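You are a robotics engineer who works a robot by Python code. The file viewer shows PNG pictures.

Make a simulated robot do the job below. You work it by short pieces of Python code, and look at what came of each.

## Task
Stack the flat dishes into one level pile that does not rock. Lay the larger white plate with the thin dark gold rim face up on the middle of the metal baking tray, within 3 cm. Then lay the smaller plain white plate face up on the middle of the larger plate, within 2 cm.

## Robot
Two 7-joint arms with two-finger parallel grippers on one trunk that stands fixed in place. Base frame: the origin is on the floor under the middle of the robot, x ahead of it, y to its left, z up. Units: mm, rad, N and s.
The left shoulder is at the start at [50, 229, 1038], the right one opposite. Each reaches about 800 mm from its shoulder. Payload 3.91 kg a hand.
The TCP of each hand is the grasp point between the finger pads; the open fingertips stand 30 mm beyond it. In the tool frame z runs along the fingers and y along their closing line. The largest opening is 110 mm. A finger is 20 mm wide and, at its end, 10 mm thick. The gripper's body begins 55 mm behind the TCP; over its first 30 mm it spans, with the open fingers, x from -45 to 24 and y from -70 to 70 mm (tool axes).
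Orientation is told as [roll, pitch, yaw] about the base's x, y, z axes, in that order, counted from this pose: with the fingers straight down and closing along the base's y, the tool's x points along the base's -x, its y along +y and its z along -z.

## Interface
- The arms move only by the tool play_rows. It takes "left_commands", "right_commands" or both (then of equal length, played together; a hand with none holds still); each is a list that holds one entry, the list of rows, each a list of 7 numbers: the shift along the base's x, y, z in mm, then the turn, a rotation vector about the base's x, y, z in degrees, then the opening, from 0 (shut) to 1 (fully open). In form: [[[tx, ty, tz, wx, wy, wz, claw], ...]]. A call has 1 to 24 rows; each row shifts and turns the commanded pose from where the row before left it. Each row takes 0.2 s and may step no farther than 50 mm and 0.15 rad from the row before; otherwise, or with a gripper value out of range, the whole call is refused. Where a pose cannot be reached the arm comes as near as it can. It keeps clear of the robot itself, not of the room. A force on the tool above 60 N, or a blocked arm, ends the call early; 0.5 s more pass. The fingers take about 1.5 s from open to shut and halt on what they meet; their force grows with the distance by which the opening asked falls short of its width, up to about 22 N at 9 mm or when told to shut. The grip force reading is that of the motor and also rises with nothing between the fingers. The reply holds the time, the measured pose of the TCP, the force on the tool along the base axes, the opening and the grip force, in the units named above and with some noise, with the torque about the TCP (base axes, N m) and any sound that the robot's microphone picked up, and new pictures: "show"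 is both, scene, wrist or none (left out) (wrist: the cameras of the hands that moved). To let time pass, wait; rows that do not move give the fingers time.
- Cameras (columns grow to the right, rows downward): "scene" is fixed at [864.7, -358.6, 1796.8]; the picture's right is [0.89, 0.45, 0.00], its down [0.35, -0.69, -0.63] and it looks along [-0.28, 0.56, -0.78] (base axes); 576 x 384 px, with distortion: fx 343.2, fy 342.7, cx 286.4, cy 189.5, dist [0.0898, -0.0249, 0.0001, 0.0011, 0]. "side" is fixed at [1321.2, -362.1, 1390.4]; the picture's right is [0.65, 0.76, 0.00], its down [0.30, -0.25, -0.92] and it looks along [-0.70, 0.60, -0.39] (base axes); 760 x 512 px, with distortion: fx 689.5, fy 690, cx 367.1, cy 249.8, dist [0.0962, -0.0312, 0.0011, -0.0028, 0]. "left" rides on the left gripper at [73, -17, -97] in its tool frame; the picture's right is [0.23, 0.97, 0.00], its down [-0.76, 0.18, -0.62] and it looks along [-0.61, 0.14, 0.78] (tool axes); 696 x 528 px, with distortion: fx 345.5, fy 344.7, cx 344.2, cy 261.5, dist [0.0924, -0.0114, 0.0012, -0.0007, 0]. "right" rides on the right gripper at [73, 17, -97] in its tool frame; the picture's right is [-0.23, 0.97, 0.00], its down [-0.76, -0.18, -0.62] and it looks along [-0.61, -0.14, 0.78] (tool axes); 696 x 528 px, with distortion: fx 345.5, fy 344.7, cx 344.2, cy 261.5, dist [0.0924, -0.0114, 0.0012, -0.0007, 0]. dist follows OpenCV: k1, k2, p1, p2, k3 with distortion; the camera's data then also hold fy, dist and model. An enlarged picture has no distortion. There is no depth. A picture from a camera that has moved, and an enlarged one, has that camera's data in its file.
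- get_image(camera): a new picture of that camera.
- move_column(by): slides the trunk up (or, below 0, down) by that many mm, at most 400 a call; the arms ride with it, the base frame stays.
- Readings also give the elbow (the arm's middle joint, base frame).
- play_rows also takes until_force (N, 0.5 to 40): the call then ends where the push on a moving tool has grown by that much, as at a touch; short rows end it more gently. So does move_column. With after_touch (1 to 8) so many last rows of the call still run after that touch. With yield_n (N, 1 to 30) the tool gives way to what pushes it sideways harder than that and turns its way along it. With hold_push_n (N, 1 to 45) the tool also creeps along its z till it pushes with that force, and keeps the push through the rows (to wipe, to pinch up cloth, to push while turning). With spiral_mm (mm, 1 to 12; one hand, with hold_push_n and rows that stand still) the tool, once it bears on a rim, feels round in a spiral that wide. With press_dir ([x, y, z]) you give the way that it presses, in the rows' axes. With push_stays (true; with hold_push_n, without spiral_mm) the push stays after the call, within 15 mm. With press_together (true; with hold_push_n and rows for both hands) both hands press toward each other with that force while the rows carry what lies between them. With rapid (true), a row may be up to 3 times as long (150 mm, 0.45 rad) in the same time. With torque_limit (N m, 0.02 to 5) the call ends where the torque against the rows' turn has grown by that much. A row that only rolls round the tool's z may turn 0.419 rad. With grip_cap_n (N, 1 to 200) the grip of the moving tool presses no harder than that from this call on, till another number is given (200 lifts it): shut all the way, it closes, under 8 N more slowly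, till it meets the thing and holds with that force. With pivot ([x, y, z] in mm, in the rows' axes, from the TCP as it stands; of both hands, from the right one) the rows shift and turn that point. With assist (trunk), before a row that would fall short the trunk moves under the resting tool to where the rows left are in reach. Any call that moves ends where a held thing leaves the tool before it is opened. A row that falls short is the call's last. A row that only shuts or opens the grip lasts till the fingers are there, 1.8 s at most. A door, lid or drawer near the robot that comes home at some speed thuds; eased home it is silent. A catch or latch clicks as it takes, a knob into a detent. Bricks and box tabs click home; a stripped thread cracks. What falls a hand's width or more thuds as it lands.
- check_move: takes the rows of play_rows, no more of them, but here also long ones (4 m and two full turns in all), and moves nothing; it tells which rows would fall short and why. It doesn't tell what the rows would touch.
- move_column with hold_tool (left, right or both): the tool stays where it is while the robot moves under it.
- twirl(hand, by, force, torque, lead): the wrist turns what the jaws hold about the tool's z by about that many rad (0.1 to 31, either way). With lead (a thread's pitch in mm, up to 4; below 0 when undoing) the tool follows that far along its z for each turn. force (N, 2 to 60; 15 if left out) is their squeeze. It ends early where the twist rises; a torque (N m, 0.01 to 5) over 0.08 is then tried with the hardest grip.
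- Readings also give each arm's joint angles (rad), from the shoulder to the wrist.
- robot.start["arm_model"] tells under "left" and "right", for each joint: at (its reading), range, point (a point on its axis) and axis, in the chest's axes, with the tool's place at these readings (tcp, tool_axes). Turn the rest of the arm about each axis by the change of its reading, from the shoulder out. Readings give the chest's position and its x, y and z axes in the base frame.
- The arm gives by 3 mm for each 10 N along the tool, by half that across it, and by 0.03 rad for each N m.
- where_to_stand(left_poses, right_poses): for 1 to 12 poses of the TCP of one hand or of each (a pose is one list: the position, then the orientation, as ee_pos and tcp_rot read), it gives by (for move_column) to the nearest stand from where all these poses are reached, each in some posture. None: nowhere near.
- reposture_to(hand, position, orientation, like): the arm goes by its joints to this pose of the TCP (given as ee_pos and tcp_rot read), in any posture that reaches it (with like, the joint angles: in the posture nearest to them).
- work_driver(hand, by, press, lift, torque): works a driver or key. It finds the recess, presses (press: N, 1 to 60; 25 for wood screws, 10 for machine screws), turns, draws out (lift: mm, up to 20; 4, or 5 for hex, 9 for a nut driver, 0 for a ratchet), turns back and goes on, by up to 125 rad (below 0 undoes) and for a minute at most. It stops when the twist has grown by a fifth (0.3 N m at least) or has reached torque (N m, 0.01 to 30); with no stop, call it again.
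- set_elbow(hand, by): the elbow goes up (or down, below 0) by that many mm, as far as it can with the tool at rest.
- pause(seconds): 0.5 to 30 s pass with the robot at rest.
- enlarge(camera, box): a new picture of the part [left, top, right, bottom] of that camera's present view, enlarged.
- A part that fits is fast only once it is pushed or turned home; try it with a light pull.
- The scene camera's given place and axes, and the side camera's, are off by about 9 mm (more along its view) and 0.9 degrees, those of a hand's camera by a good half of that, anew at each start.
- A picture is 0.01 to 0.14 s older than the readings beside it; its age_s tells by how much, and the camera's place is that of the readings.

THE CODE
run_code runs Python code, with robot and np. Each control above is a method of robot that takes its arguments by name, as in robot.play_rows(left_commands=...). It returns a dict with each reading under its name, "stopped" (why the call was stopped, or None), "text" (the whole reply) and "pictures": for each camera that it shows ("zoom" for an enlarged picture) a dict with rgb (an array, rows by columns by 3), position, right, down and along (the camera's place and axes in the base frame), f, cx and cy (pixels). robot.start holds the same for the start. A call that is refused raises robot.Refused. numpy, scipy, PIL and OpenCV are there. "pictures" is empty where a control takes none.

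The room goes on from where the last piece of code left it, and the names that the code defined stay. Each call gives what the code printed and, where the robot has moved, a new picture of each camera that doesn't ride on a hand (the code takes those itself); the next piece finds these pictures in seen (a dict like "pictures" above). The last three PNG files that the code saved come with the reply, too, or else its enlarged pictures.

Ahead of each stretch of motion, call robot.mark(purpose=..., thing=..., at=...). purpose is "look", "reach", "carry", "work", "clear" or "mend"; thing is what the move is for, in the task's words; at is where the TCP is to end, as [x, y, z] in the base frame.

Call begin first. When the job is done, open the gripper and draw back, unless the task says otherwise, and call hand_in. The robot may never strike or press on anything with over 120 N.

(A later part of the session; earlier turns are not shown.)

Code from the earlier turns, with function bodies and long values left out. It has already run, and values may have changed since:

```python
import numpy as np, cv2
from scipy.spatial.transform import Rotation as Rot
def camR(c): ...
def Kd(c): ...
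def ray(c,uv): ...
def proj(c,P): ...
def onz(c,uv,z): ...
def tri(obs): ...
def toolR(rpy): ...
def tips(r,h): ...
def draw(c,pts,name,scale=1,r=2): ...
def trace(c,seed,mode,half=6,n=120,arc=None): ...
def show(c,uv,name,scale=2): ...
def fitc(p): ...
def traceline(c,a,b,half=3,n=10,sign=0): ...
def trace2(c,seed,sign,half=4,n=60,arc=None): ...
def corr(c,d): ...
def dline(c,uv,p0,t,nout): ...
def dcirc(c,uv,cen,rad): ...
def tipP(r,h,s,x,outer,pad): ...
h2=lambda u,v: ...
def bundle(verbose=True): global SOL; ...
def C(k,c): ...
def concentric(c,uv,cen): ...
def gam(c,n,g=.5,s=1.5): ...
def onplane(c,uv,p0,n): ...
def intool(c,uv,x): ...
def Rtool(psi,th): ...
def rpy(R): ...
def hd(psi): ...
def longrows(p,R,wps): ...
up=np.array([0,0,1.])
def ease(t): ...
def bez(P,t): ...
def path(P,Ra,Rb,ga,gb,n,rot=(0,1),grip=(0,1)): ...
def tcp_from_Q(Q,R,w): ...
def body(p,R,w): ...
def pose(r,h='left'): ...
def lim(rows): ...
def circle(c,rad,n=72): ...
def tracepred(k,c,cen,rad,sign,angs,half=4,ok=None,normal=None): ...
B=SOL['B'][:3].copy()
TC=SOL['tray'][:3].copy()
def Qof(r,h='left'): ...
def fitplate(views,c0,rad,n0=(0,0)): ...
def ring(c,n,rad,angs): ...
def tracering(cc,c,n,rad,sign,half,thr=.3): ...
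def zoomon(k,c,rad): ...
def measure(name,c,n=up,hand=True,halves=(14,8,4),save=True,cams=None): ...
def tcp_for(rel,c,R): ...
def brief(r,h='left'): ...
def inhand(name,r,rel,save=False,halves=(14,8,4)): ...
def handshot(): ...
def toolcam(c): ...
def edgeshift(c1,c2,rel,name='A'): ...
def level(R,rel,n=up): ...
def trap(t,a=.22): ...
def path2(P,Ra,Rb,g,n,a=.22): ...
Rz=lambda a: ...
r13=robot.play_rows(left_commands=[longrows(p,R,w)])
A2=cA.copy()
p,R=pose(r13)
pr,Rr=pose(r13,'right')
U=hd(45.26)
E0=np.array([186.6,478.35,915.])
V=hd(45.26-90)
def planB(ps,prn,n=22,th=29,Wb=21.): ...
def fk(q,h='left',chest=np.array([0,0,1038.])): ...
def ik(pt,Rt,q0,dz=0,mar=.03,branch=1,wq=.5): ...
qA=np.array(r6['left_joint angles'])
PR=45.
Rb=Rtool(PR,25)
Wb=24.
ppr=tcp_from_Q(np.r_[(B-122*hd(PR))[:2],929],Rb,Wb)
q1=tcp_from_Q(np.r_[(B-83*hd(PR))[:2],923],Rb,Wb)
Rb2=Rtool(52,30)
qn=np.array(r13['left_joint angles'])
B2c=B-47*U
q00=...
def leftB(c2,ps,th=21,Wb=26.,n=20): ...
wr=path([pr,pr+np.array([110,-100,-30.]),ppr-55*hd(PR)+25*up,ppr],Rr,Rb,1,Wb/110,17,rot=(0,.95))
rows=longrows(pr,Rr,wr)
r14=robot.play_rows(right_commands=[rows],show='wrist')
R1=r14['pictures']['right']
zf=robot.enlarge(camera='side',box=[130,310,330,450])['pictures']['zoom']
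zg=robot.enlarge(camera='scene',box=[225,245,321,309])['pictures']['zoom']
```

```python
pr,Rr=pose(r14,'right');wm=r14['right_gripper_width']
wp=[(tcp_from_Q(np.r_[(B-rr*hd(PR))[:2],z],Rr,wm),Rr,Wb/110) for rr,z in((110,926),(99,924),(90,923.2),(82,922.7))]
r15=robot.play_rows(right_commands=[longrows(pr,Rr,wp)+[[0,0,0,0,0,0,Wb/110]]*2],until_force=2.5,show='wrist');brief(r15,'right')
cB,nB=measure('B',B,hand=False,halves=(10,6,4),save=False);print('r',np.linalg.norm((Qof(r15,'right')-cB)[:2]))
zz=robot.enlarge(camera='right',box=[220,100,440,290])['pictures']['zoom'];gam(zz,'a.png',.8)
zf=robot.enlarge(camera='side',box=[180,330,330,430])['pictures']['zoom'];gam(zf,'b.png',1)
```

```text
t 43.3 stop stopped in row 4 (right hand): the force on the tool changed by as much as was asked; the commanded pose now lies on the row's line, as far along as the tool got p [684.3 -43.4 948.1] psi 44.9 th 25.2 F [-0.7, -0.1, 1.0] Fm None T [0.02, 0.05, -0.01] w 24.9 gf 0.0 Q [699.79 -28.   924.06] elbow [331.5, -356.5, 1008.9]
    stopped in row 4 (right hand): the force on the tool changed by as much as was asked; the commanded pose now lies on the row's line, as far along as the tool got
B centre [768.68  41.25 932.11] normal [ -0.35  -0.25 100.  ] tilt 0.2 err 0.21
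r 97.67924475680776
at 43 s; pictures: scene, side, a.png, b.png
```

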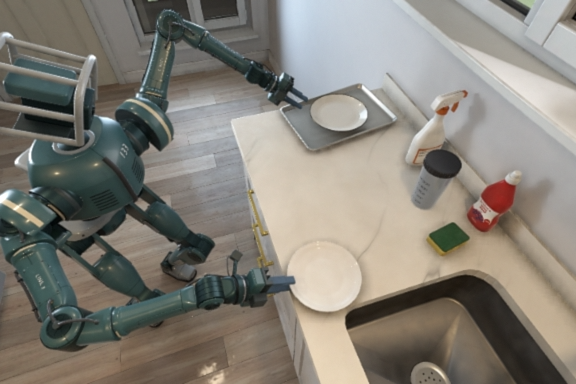

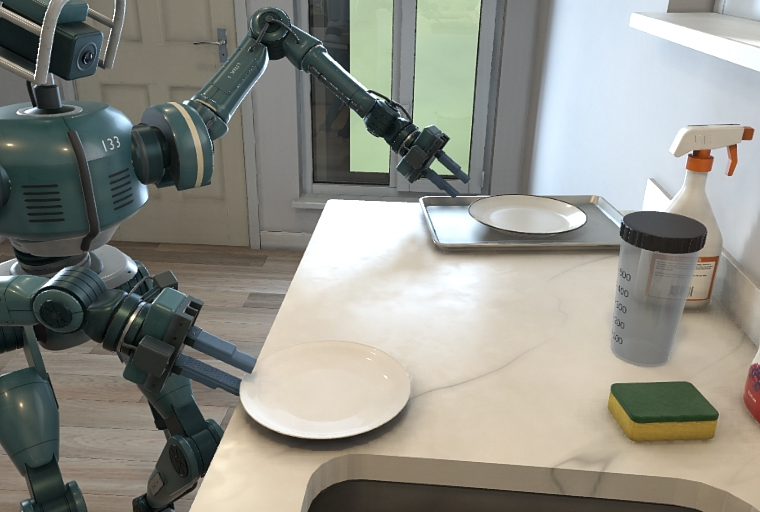

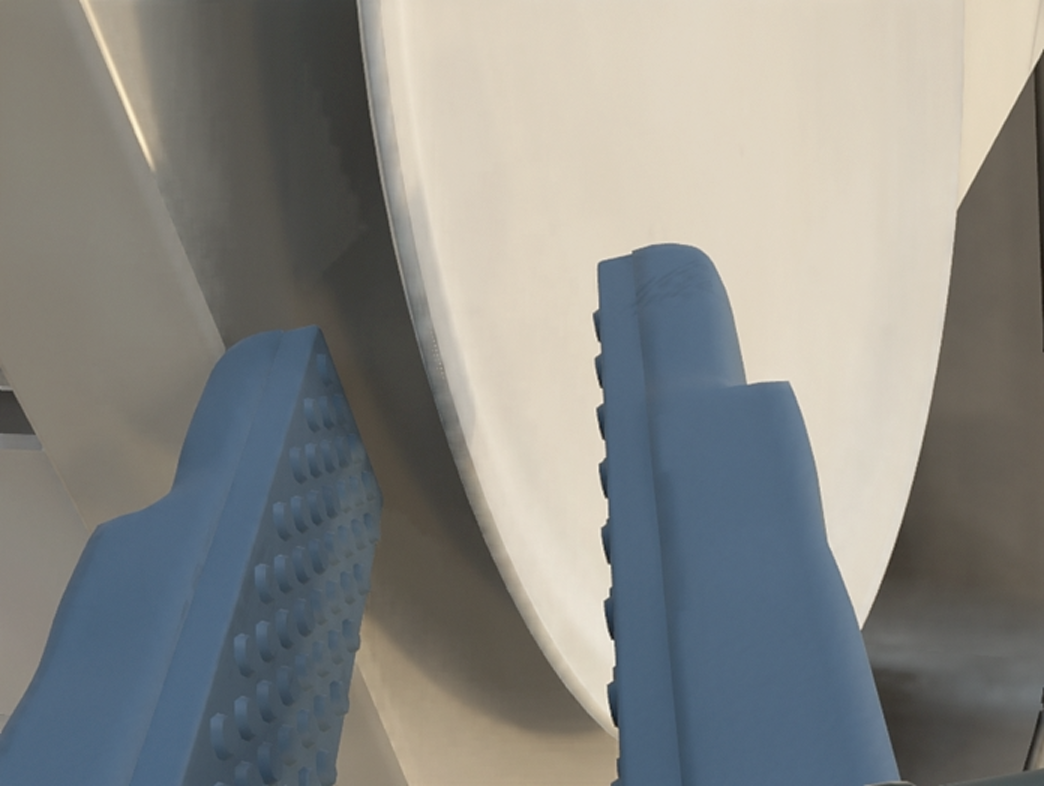

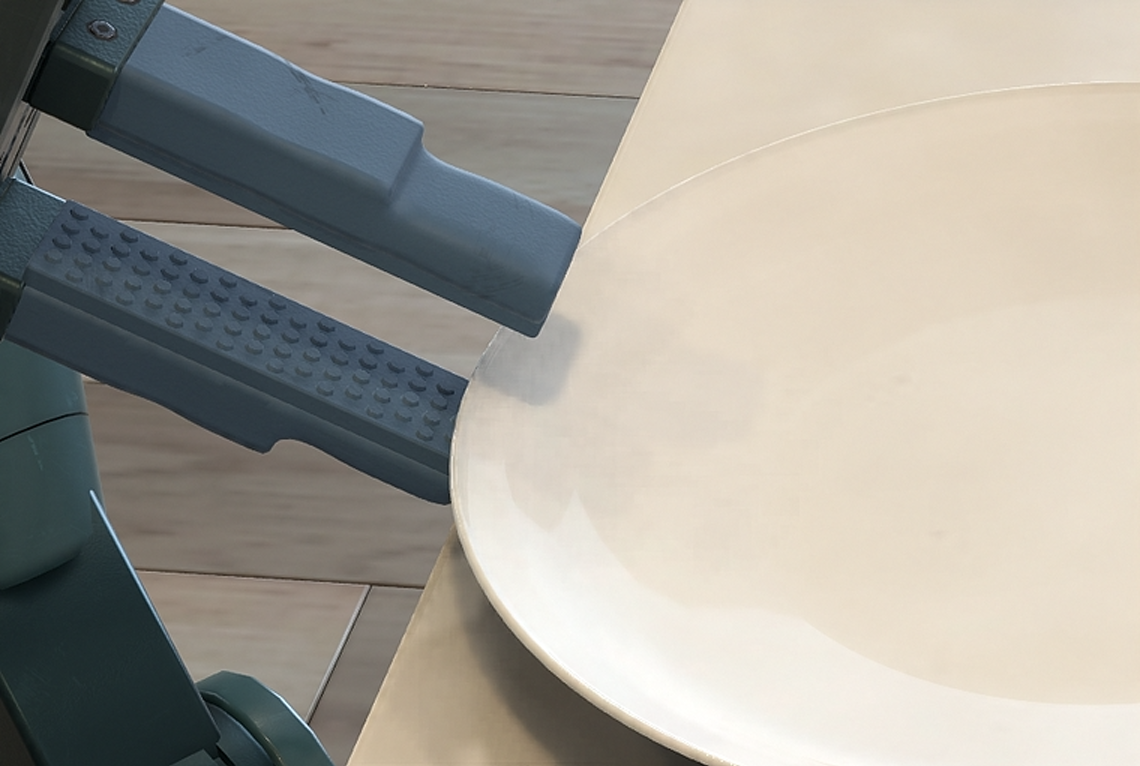

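```python
g=Wb/110
rows=[[*map(float,0.5*hd(PR)+1.5*up),0,0,0,g],[*map(float,7*hd(PR)),0,0,0,g],[*map(float,7*hd(PR)-.5*up),0,0,0,g],[0,0,0,0,0,0,g],[0,0,0,0,0,0,g]]
r16=robot.play_rows(right_commands=[rows],until_force=3);brief(r16,'right')
cB,nB=measure('B',B,hand=False,halves=(10,6,4),save=False);print('r',np.linalg.norm((Qof(r16,'right')-cB)[:2]))
zz=robot.enlarge(camera='right',box=[220,100,440,290])['pictures']['zoom'];gam(zz,'a.png',.8)
```

```text
t 44.6 stop None p [695.  -34.2 947.1] psi 44.9 th 25.1 F [0.0, -1.6, -0.3] Fm [-0.41, -0.11, -0.36] T [0.05, -0.02, 0.0] w 24.6 gf 0.4 Q [710.57 -18.72 923.24] elbow [337.8, -338.0, 1006.2]
B centre [768.86  41.38 932.18] normal [ -0.23  -0.14 100.  ] tilt 0.2 err 0.20
r 83.72344621699585
at 45 s; pictures: scene, side, a.png
```

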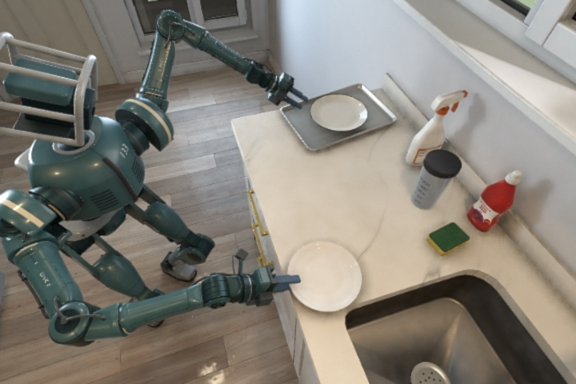

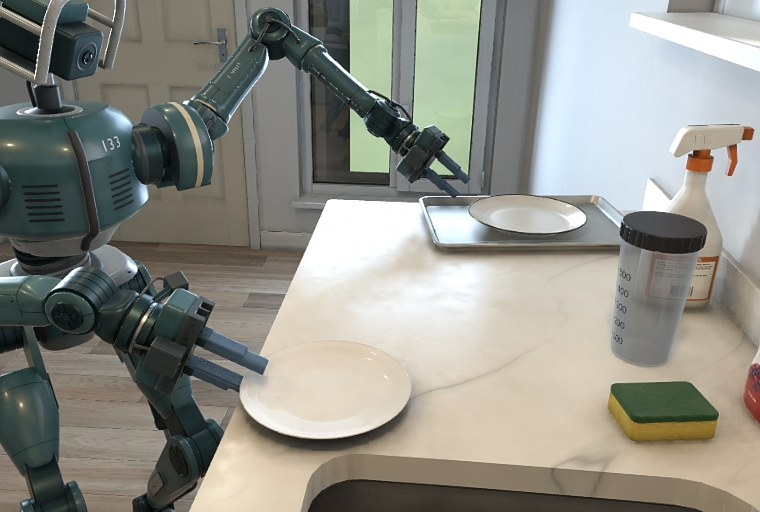

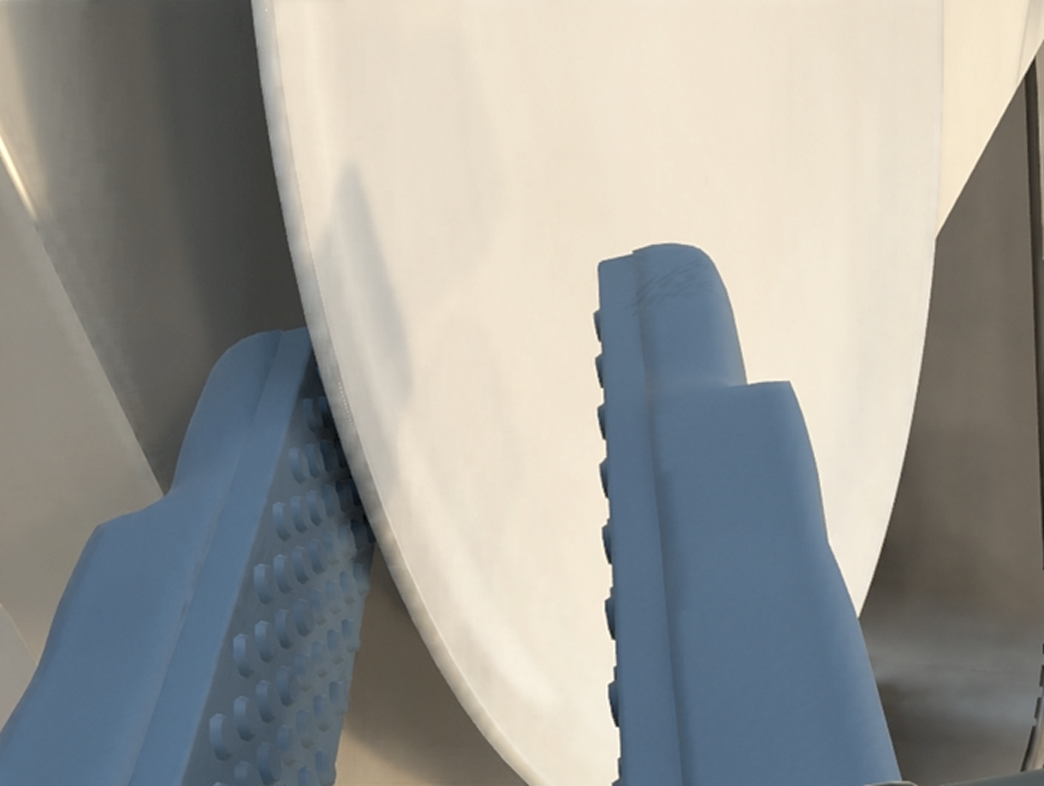

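```python
pr,Rr=pose(r16,'right');tip=pr+30*Rr[:,2]
w=[]
for i,g in enumerate((.18,.14,.10,0,0,0)):
    f=min(i,3)/3;Ri=Rot.from_rotvec(Rr[:,0]*np.radians(3*f)).as_matrix()@Rr
    w.append((tip+f*(-3.5*up-4*hd(PR))-30*Ri[:,2],Ri,g))
r17=robot.play_rows(right_commands=[longrows(pr,Rr,w)]);brief(r17,'right')
cB,nB=measure('B',B+2*up,hand=False,halves=(16,10,6,4))
pr,Rr=pose(r17,'right');relR=((cB-pr)@Rr,nB@Rr);print(relR,np.degrees(np.arctan2(-relR[1][2],relR[1][1])))
zz=robot.enlarge(camera='right',box=[220,100,440,290])['pictures']['zoom'];gam(zz,'c.png',.8)
```

```text
t 46.2 stop None p [692.6 -35.  945.9] psi 45.1 th 28.4 F [-0.3, -0.4, 0.5] Fm [0.25, -0.31, -0.18] T [-0.13, 0.15, 0.03] w 3.4 gf 22.2 Q [710.65 -16.87 930.13] elbow [338.6, -343.2, 1012.9]
B centre [770.43  42.59 933.98] normal [ 2.83  1.89 99.94] tilt 1.9 err 0.23
(array([ -0.06,  41.79, 102.34]), array([-0.  ,  0.89, -0.45])) 26.495805818864397
at 46 s; pictures: scene, side, a.png, b.png, c.png
```

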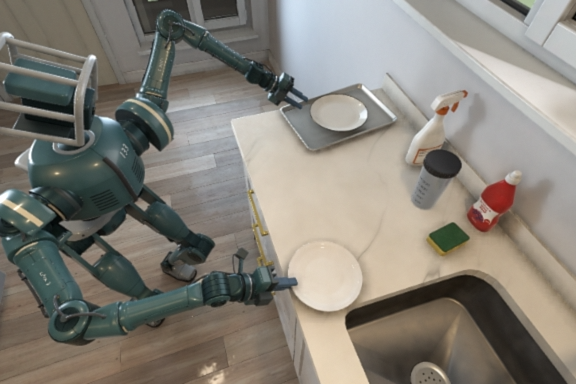

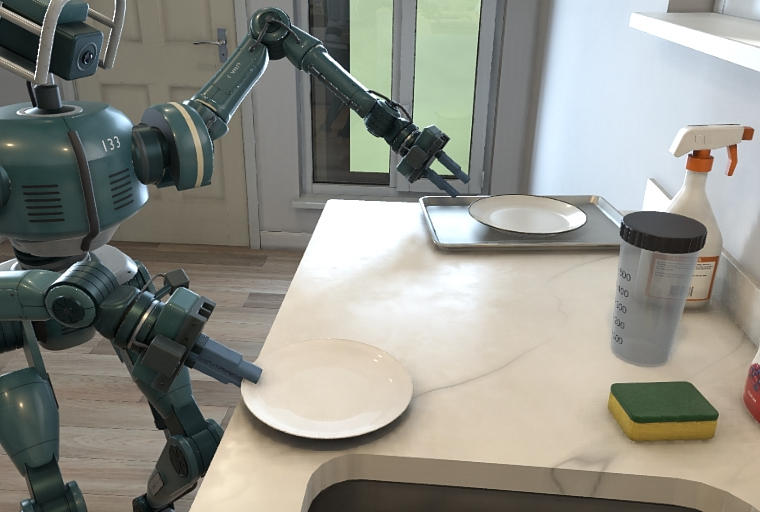

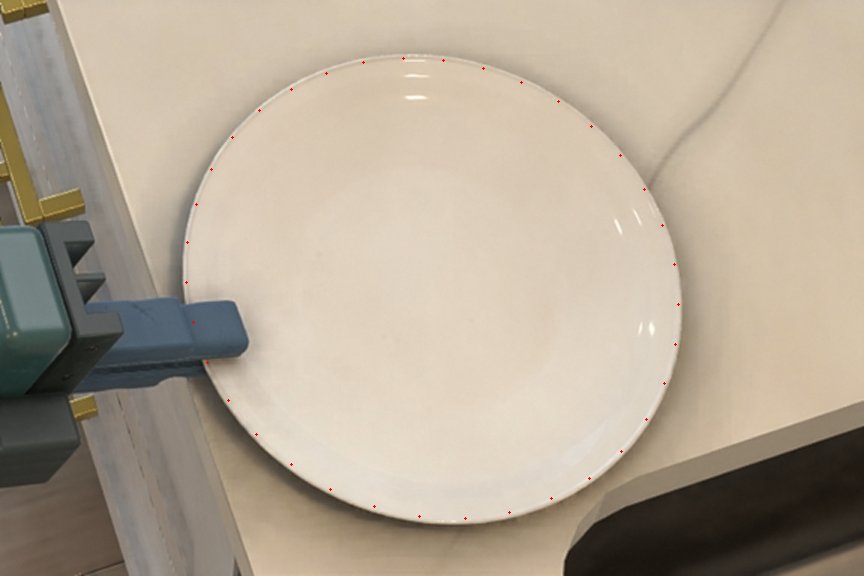

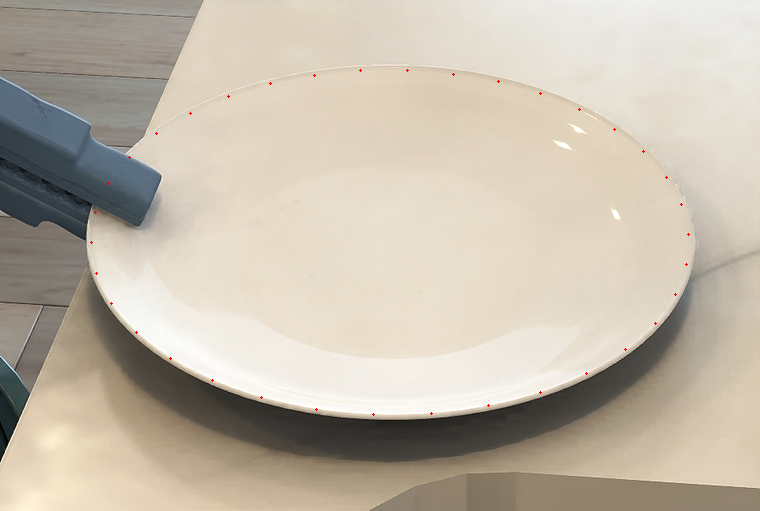

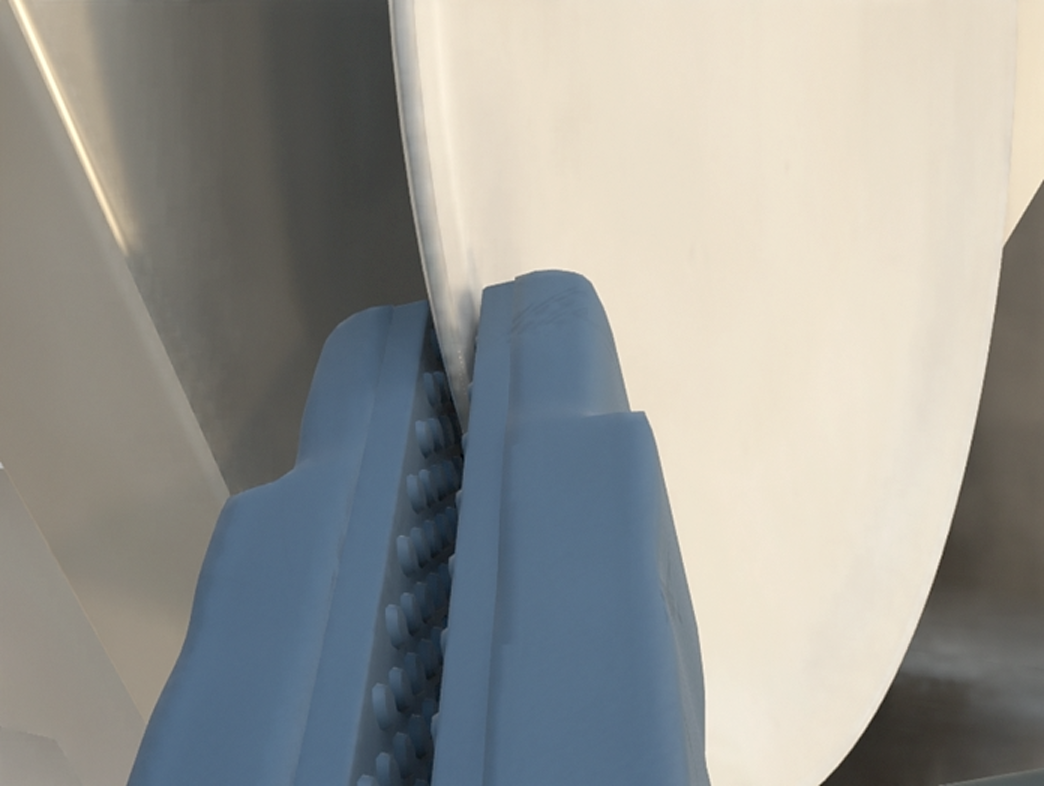

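```python
c2=E0+38*U+528*V;dv=np.r_[(c2-cB)[:2],-.5]
w=path2([pr,pr+(dv@V)*V*.7,pr+dv],Rr,Rr,0,18)
ck=robot.check_move(right_commands=[longrows(pr,Rr,w)])['text'];print(dv,lim(longrows(pr,Rr,w)),ck)
P3=[pr,pr+(dv@V)*V*.7,pr+dv];t=.65
m1=(1-t)*P3[0]+t*P3[1];m2=(1-t)*P3[1]+t*P3[2];mid=bez(P3,t)
robot.mark(purpose='work',thing='smaller plain white plate',at=[float(v) for v in pr+dv])
r18=robot.play_rows(right_commands=[longrows(pr,Rr,path2([pr,m1,mid],Rr,Rr,0,14))]);brief(r18,'right')
p_,R_=pose(r18,'right');pred=p_+R_@relR[0]
cB,nB=measure('B',pred,R_@relR[1],hand=False,halves=(16,10,6,4));print('pred',pred,'d',(cB-E0)@U,'s',(cB-E0)@V)
```

```text
[-182.04   91.1    -0.5 ] (18, np.float64(14.9), np.float64(0.0)) every row is in reach
t 49.2 stop None p [572.9  46.6 944.1] psi 44.7 th 28.2 F [0.9, -0.4, 0.3] Fm None T [-0.08, 0.04, -0.1] w 3.4 gf 21.6 Q [591.11  64.65 928.44] elbow [336.1, -347.7, 1006.8]
B centre [651.86 124.19 934.22] normal [ 2.53  1.73 99.95] tilt 1.8 err 0.24
pred [651.04 123.94 932.62] d 75.92998311593702 s 579.7680224943567
at 49 s; pictures: scene, side, a.png, b.png
```

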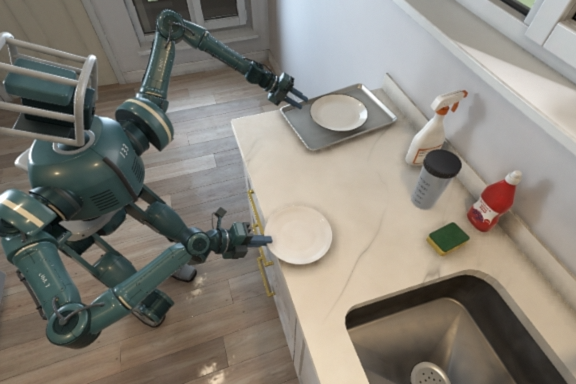

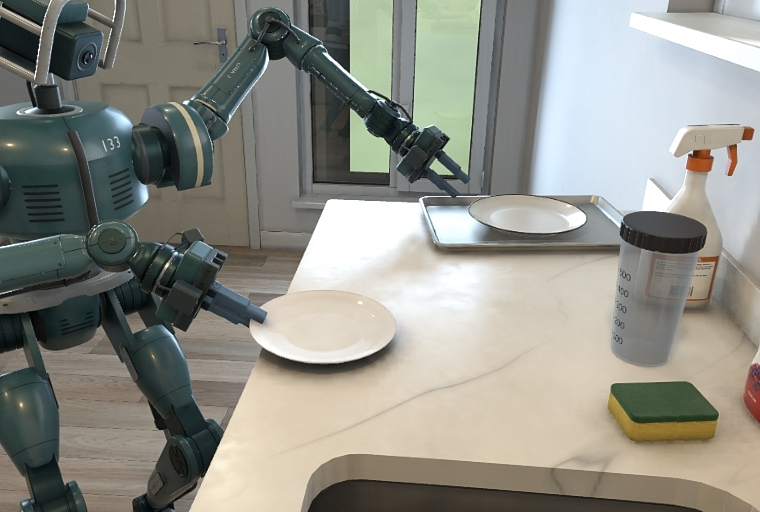

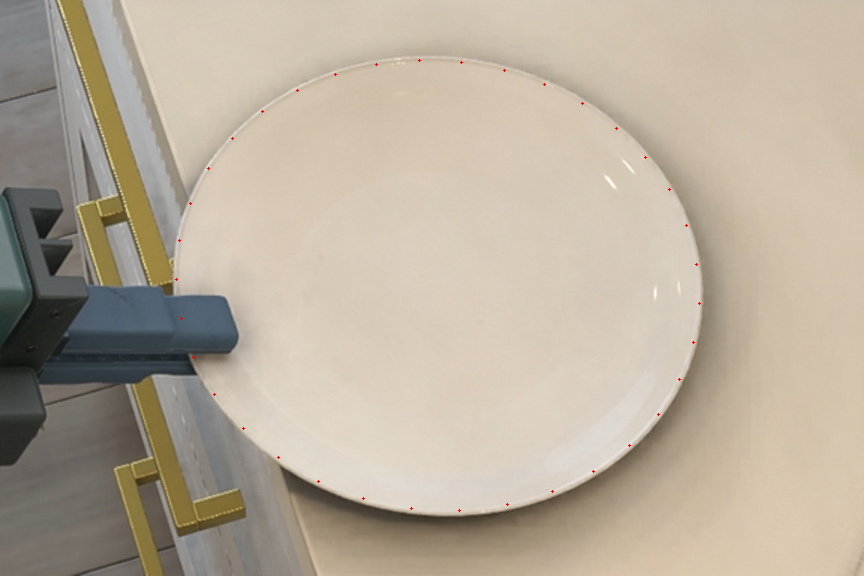

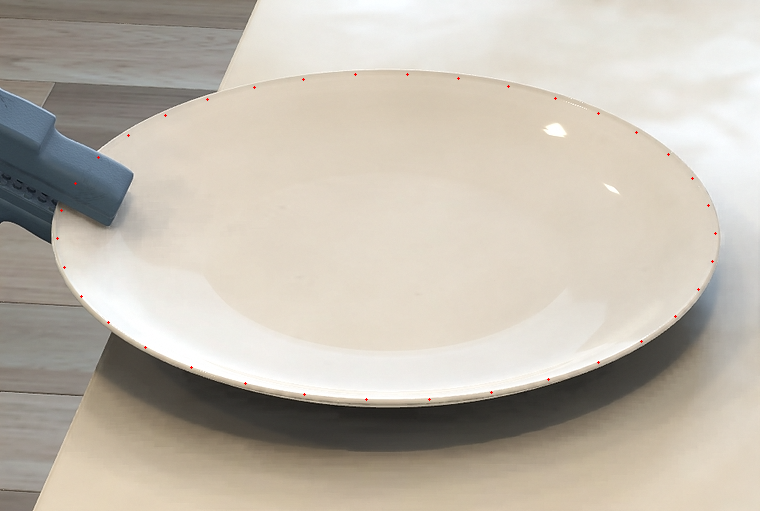

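```python
dv2=np.r_[(c2+1.5*U-cB)[:2],0.5]
w=path2([p_,p_+(m2-mid)*[1,1,0],p_+dv2],R_,R_,0,8,a=.35)
r19=robot.play_rows(right_commands=[longrows(p_,R_,w)]);brief(r19,'right')
p_,R_=pose(r19,'right');pred=p_+R_@relR[0]
cB,nB=measure('B',pred,R_@relR[1],hand=False,halves=(16,10,6,4),save=False);print('d',(cB-E0)@U,'s',(cB-E0)@V)
if (cB-E0)@U>33:
    robot.mark(purpose='clear',thing='smaller plain white plate',at=[480.,-70.,1000.])
    r20=robot.play_rows(right_commands=[[[0,0,0,0,0,0,g/110] for g in(9,13,17,21,24,24)]]);brief(r20,'right')
    cB,nB=measure('B',cB-2*up,up,hand=False,halves=(16,10,6,4));print('d',(cB-E0)@U,'s',(cB-E0)@V)
    zz=robot.get_image(camera='right')['pictures']['right'];gam(zz,'c.png',.8)
```

```text
t 51.1 stop None p [508.6  55.9 944.2] psi 45.0 th 28.3 F [0.2, -0.2, -0.3] Fm None T [-0.17, 0.1, -0.06] w 3.4 gf 22.6 Q [526.71  74.01 928.48] elbow [333.3, -355.4, 996.6]
B centre [588.32 134.71 935.36] normal [ 2.81  2.79 99.92] tilt 2.3 err 0.26
d 38.67844759144318 s 527.2251970584464
t 53.0 stop None p [508.7  56.9 945.9] psi 44.8 th 27.9 F [0.2, -0.4, -0.3] Fm [-0.22, -0.12, -0.7] T [-0.01, -0.05, 0.01] w 24.5 gf 0.1 Q [523.47  71.52 921.04] elbow [333.3, -355.4, 996.6]
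B centre [587.84 134.42 933.38] normal [ -0.33   0.44 100.  ] tilt 0.3 err 0.23
d 38.13486586488887 s 527.097123137757
at 53 s; pictures: scene, side, a.png, b.png, c.png
```

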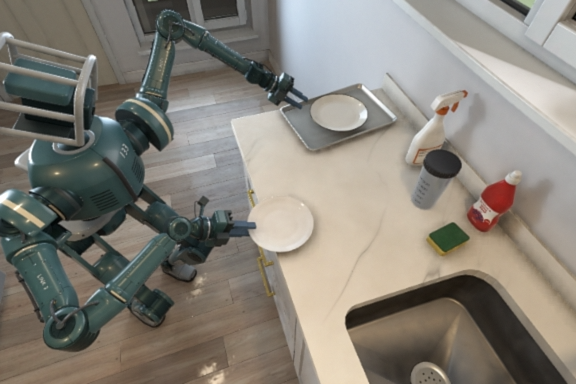

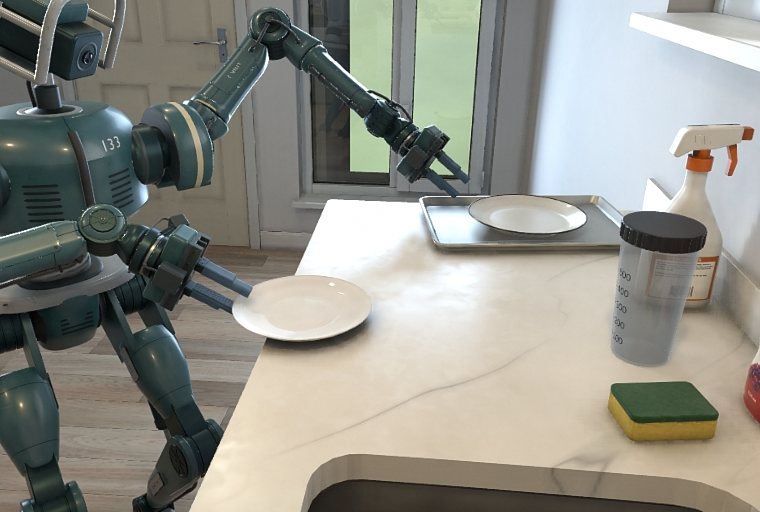

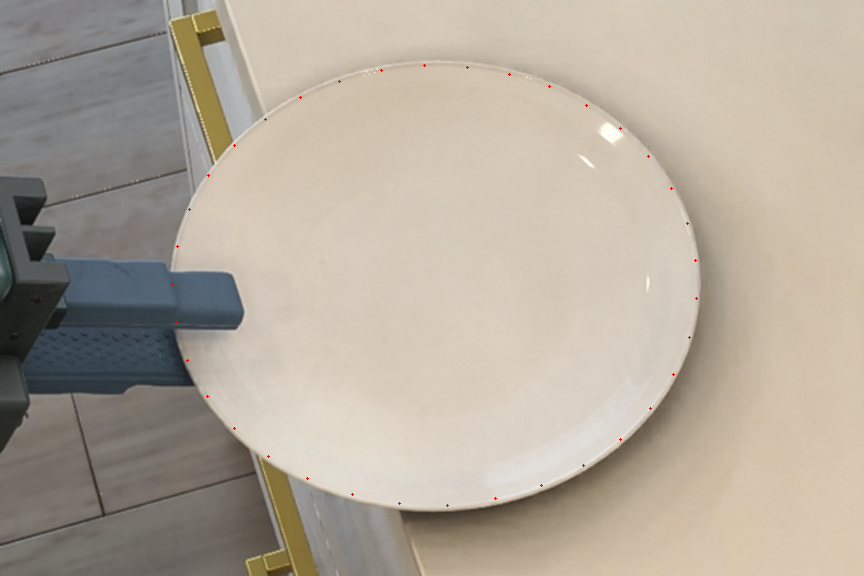

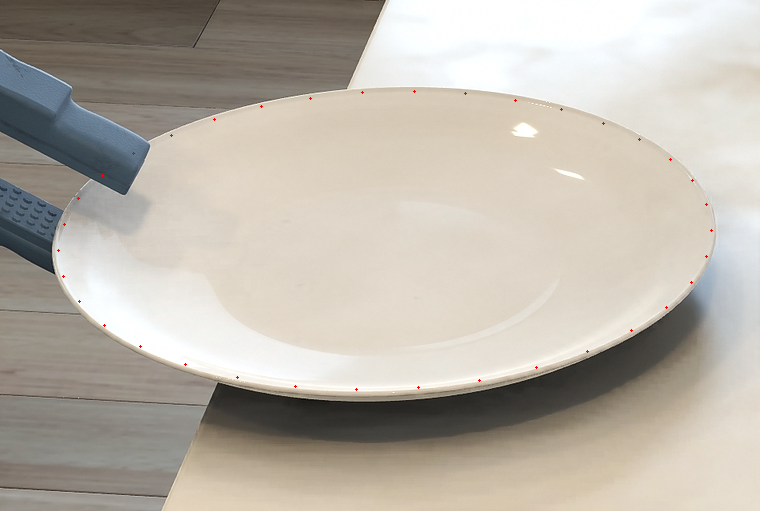

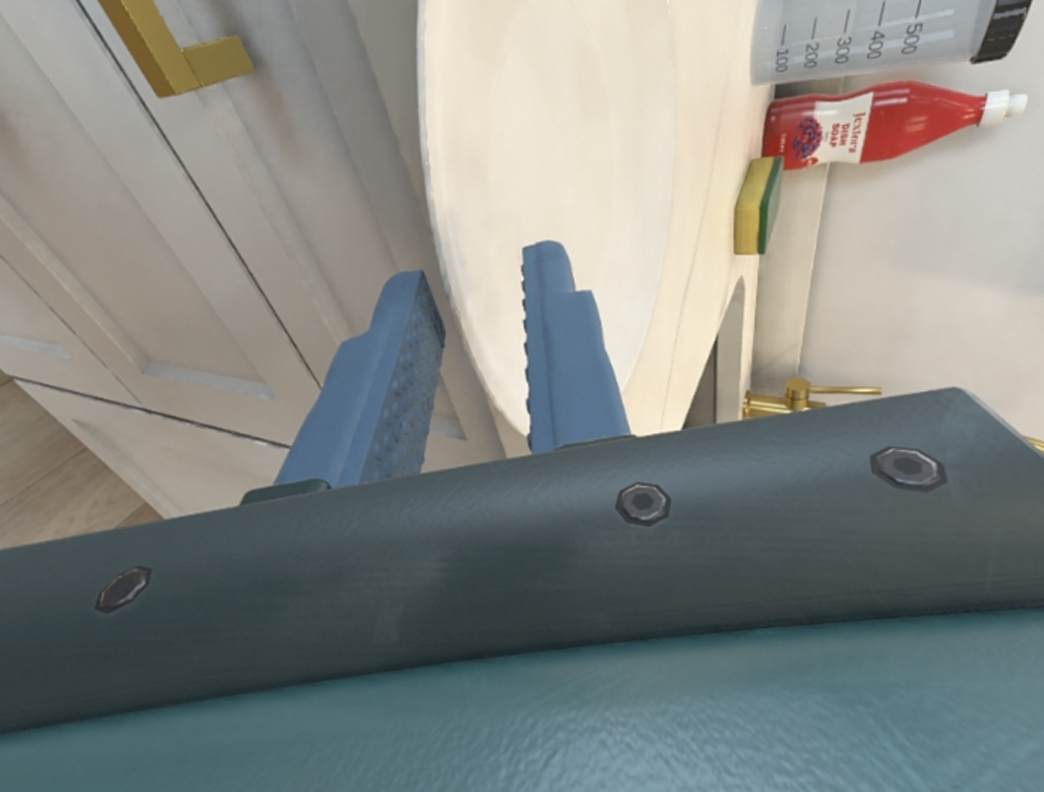

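```python
B3=cB.copy()
def clear(pts,plates):
    out=[]
    du=(pts-E0)@U;dz=pts[:,2]-915
    out.append(np.min(np.where(du>0,dz,np.hypot(du,np.maximum(dz,0)))))
    tu=hd(53);tv=hd(143);a=np.maximum(np.maximum(abs((pts-TC)@tu)-195,abs((pts-TC)@tv)-135),0);out.append(np.min(np.hypot(a,np.maximum(pts[:,2]-931,0))))
    for c,r in plates: out.append(np.min(np.hypot(np.maximum(np.linalg.norm((pts-c)[:,:2],axis=1)-r,0),np.maximum(pts[:,2]-c[2]-2,0))))
    return [int(v) for v in out]
p,R=pose(r20);pr,Rr=pose(r20,'right')
PL=1.;Wl=26.;Rl=Rtool(PL,21)
q3=tcp_from_Q(np.r_[(B3-66*hd(PL))[:2],913],Rl,Wl);q0=tcp_from_Q(np.r_[(B3-114*hd(PL))[:2],929],Rl,Wl)
n=22
wl=path([p,np.array([450,520,1025.]),q0+np.array([35,150,60.]),q0+np.array([0,40,30.]),q0],R,Rl,Wl/110,Wl/110,n)
pre=np.array([490,-90,990.])
wr=path([pr,pr-70*Rr[:,2],pre],Rr,Rr,24/110,1,11,grip=(.5,1));wr+=[wr[-1]]*(n-11)
print([clear(body(q,Q,28),[(A2,113),(B3,100)]) for q,Q,g in wl])
print([clear(body(q,Q,g*110),[(B3,100)]) for q,Q,g in wr[:11]])
print(lim(longrows(p,R,wl)),lim(longrows(pr,Rr,wr)))
print(robot.check_move(left_commands=[longrows(p,R,wl+[(q3,Rl,.2)])],right_commands=[longrows(pr,Rr,wr+[wr[-1]])])['text'])
print([round(ik(a,b,qA)[1],1) for a,b,g in wl[10:]+[(q3,Rl,0)]])
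```

```text
[[34, 18, 32, 381], [37, 21, 33, 374], [40, 24, 36, 362], [45, 29, 43, 345], [49, 33, 55, 322], [53, 37, 73, 295], [55, 41, 98, 264], [57, 55, 130, 231], [56, 78, 166, 196], [55, 106, 204, 155], [51, 134, 243, 118], [47, 161, 269, 85], [42, 186, 294, 58], [36, 208, 317, 38], [30, 228, 336, 25], [24, 244, 352, 18], [25, 257, 364, 15], [29, 266, 372, 13], [34, 273, 378, 13], [37, 277, 382, 14], [38, 279, 384, 14], [39, 280, 384, 14]]
[[52, 299, 0], [60, 308, 1], [73, 320, 12], [89, 335, 26], [106, 353, 43], [123, 370, 60], [139, 386, 79], [153, 399, 96], [164, 408, 112], [173, 415, 124], [176, 417, 128]]
(22, np.float64(43.0), np.float64(0.03)) (22, np.float64(22.0), np.float64(0.0))
every row is in reach
[np.float64(0.0), np.float64(0.0), np.float64(0.0), np.float64(0.0), np.float64(0.0), np.float64(0.0), np.float64(0.0), np.float64(0.0), np.float64(0.0), np.float64(0.0), np.float64(0.0), np.float64(0.0), np.float64(0.0)]
at 53 s; pictures: scene, side
```

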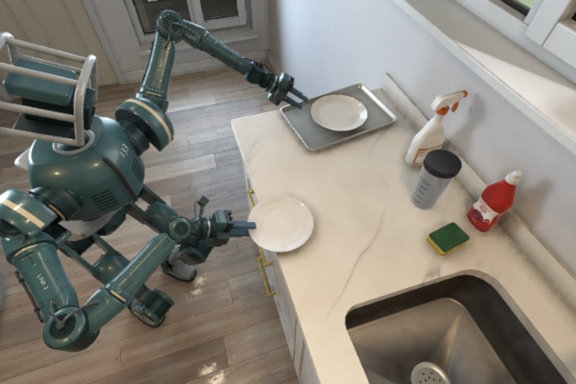

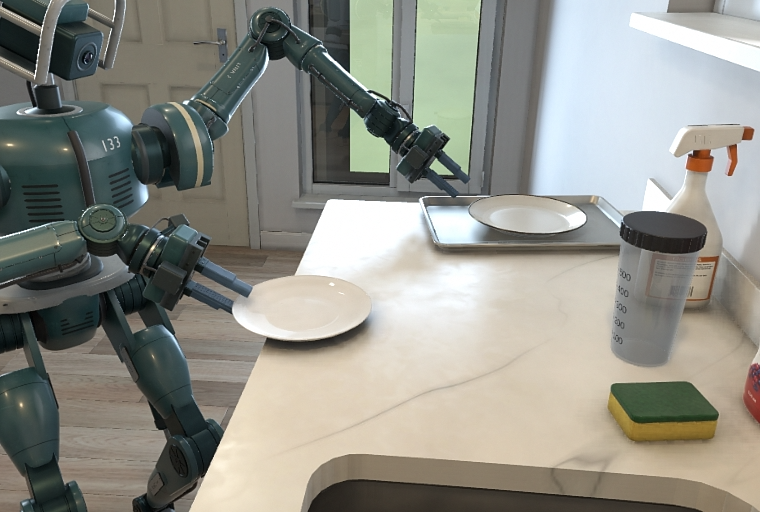

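```python
robot.mark(purpose='reach',thing='smaller plain white plate',at=[float(v) for v in q3])
r21=robot.play_rows(left_commands=[longrows(p,R,wl)],right_commands=[longrows(pr,Rr,wr)],show='wrist');brief(r21);brief(r21,'right');print(r21['left_joint angles'],q0)
cB,nB=measure('B',B3,up,hand=False,halves=(10,6,4),save=False)
L2=r21['pictures']['left']
edge=np.array([E0+s*V for s in range(300,600,10)])
draw(C('left',L2),np.r_[circle(cB,SOL['B'][3]),tips(r21,'left'),edge],'a.png',2)
zf=robot.enlarge(camera='side',box=[170,230,370,365])['pictures']['zoom'];draw(C('side',zf),np.r_[tips(r21,'left'),edge],'b.png',1.5)
zg=robot.enlarge(camera='scene',box=[200,170,320,255])['pictures']['zoom'];draw(C('scene',zg),np.r_[tips(r21,'left'),edge],'c.png',1.5)
```

```text
t 57.8 stop None p [448.  133.3 953.7] psi 1.0 th 21.1 F [-0.4, -0.5, -0.2] Fm None T [0.02, 0.02, 0.02] w 25.4 gf 0.1 Q [471.4  133.69 931.04] elbow [274.9, 388.7, 1179.4]
t 57.8 stop None p [491.3 -89.7 989.9] psi 45.0 th 28.2 F [-0.9, 0.2, 0.6] Fm None T [0.0, 0.0, 0.02] w 110.1 gf 0.0 Q [491.62 -89.38 927.21] elbow [240.0, -472.9, 1031.3]
[-0.963, 2.562, 0.906, 2.454, 0.494, -1.468, 0.569] [450.52 132.02 951.89]
B centre [587.86 134.46 933.47] normal [ -0.37   0.48 100.  ] tilt 0.3 err 0.27
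at 58 s; pictures: scene, side, a.png, b.png, c.png
```

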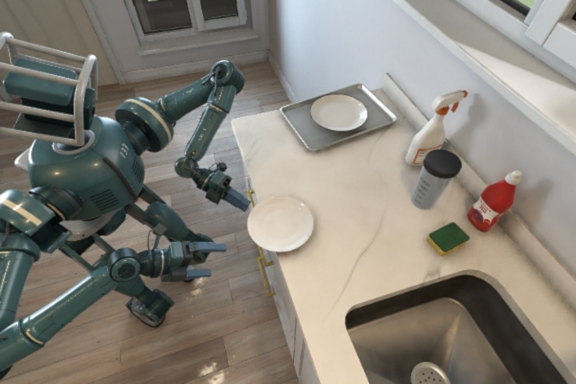

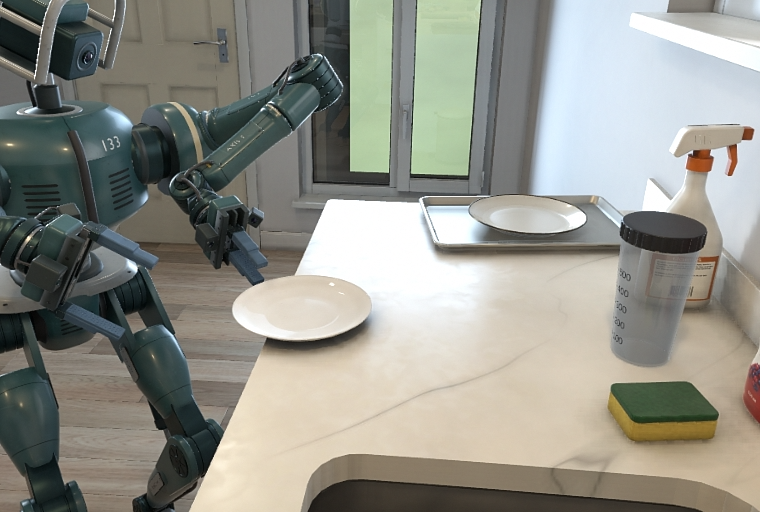

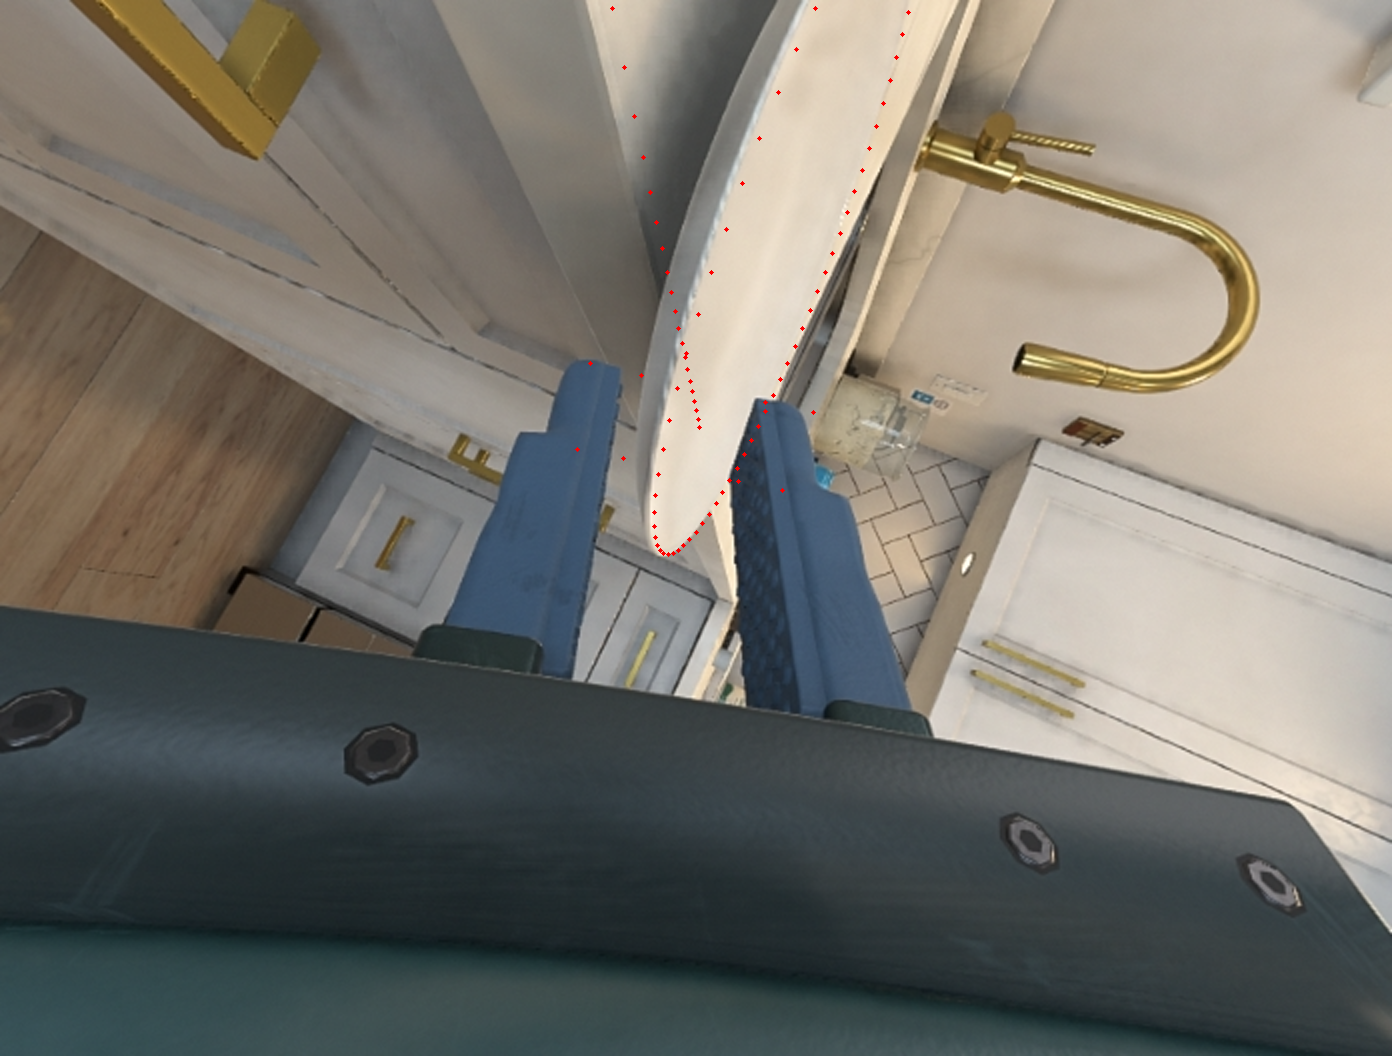

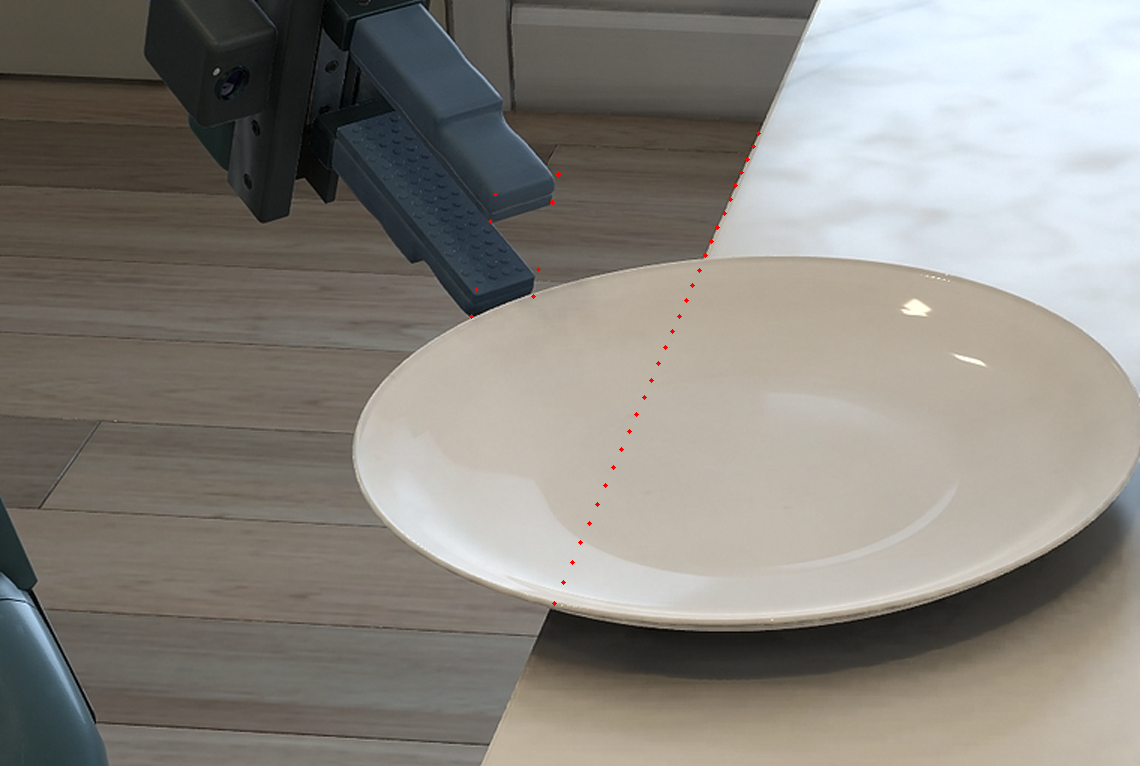

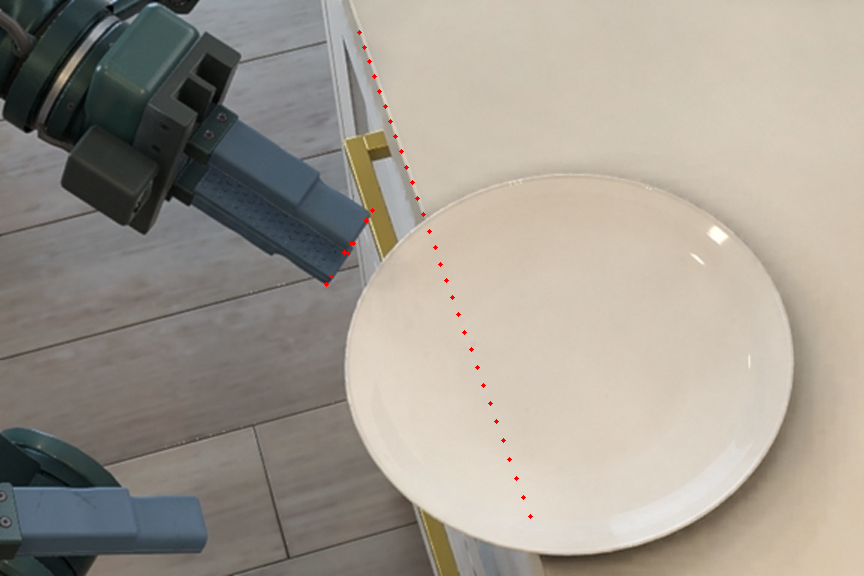

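```python
p,R=pose(r21);PL=2.5;Rl=Rtool(PL,21)
q3=tcp_from_Q(np.r_[(B3-68*hd(PL))[:2],914],Rl,25.4)
w=path([p,q3],R,Rl,Wl/110,Wl/110,6)
rows=longrows(p,R,w)
ck=robot.check_move(left_commands=[rows])['text'];print(ck,ik(q3,Rl,qA,mar=.005)[:2])
r22=robot.play_rows(left_commands=[rows],until_force=2.5,show='wrist');brief(r22);print(r22['left_joint angles'],q3)
cB,nB=measure('B',B3,up,hand=False,halves=(10,6,4),save=False);print('r',np.linalg.norm((Qof(r22)-cB)[:2]))
zz=robot.enlarge(camera='left',box=[230,120,450,310])['pictures']['zoom'];gam(zz,'a.png',.8)
zf=robot.enlarge(camera='side',box=[190,230,390,365])['pictures']['zoom'];draw(C('side',zf),np.r_[tips(r22,'left'),edge],'b.png',1.5)
```

```text
every row is in reach (array([-1.1 ,  2.56,  0.95,  2.28,  0.43, -1.42,  0.49]), np.float64(0.001796711672175835))
t 60.3 stop None p [498.8 129.7 934.7] psi 2.6 th 20.8 F [0.4, -0.3, 0.2] Fm None T [0.0, 0.01, -0.01] w 25.4 gf 0.1 Q [522.29 130.84 912.16] elbow [294.4, 385.1, 1146.6]
[-1.103, 2.567, 0.946, 2.269, 0.422, -1.412, 0.485] [496.48 130.43 936.61]
B centre [587.78 134.46 933.37] normal [ -0.27   0.37 100.  ] tilt 0.3 err 0.25
r 65.59277671242492
at 60 s; pictures: scene, side, a.png, b.png
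```

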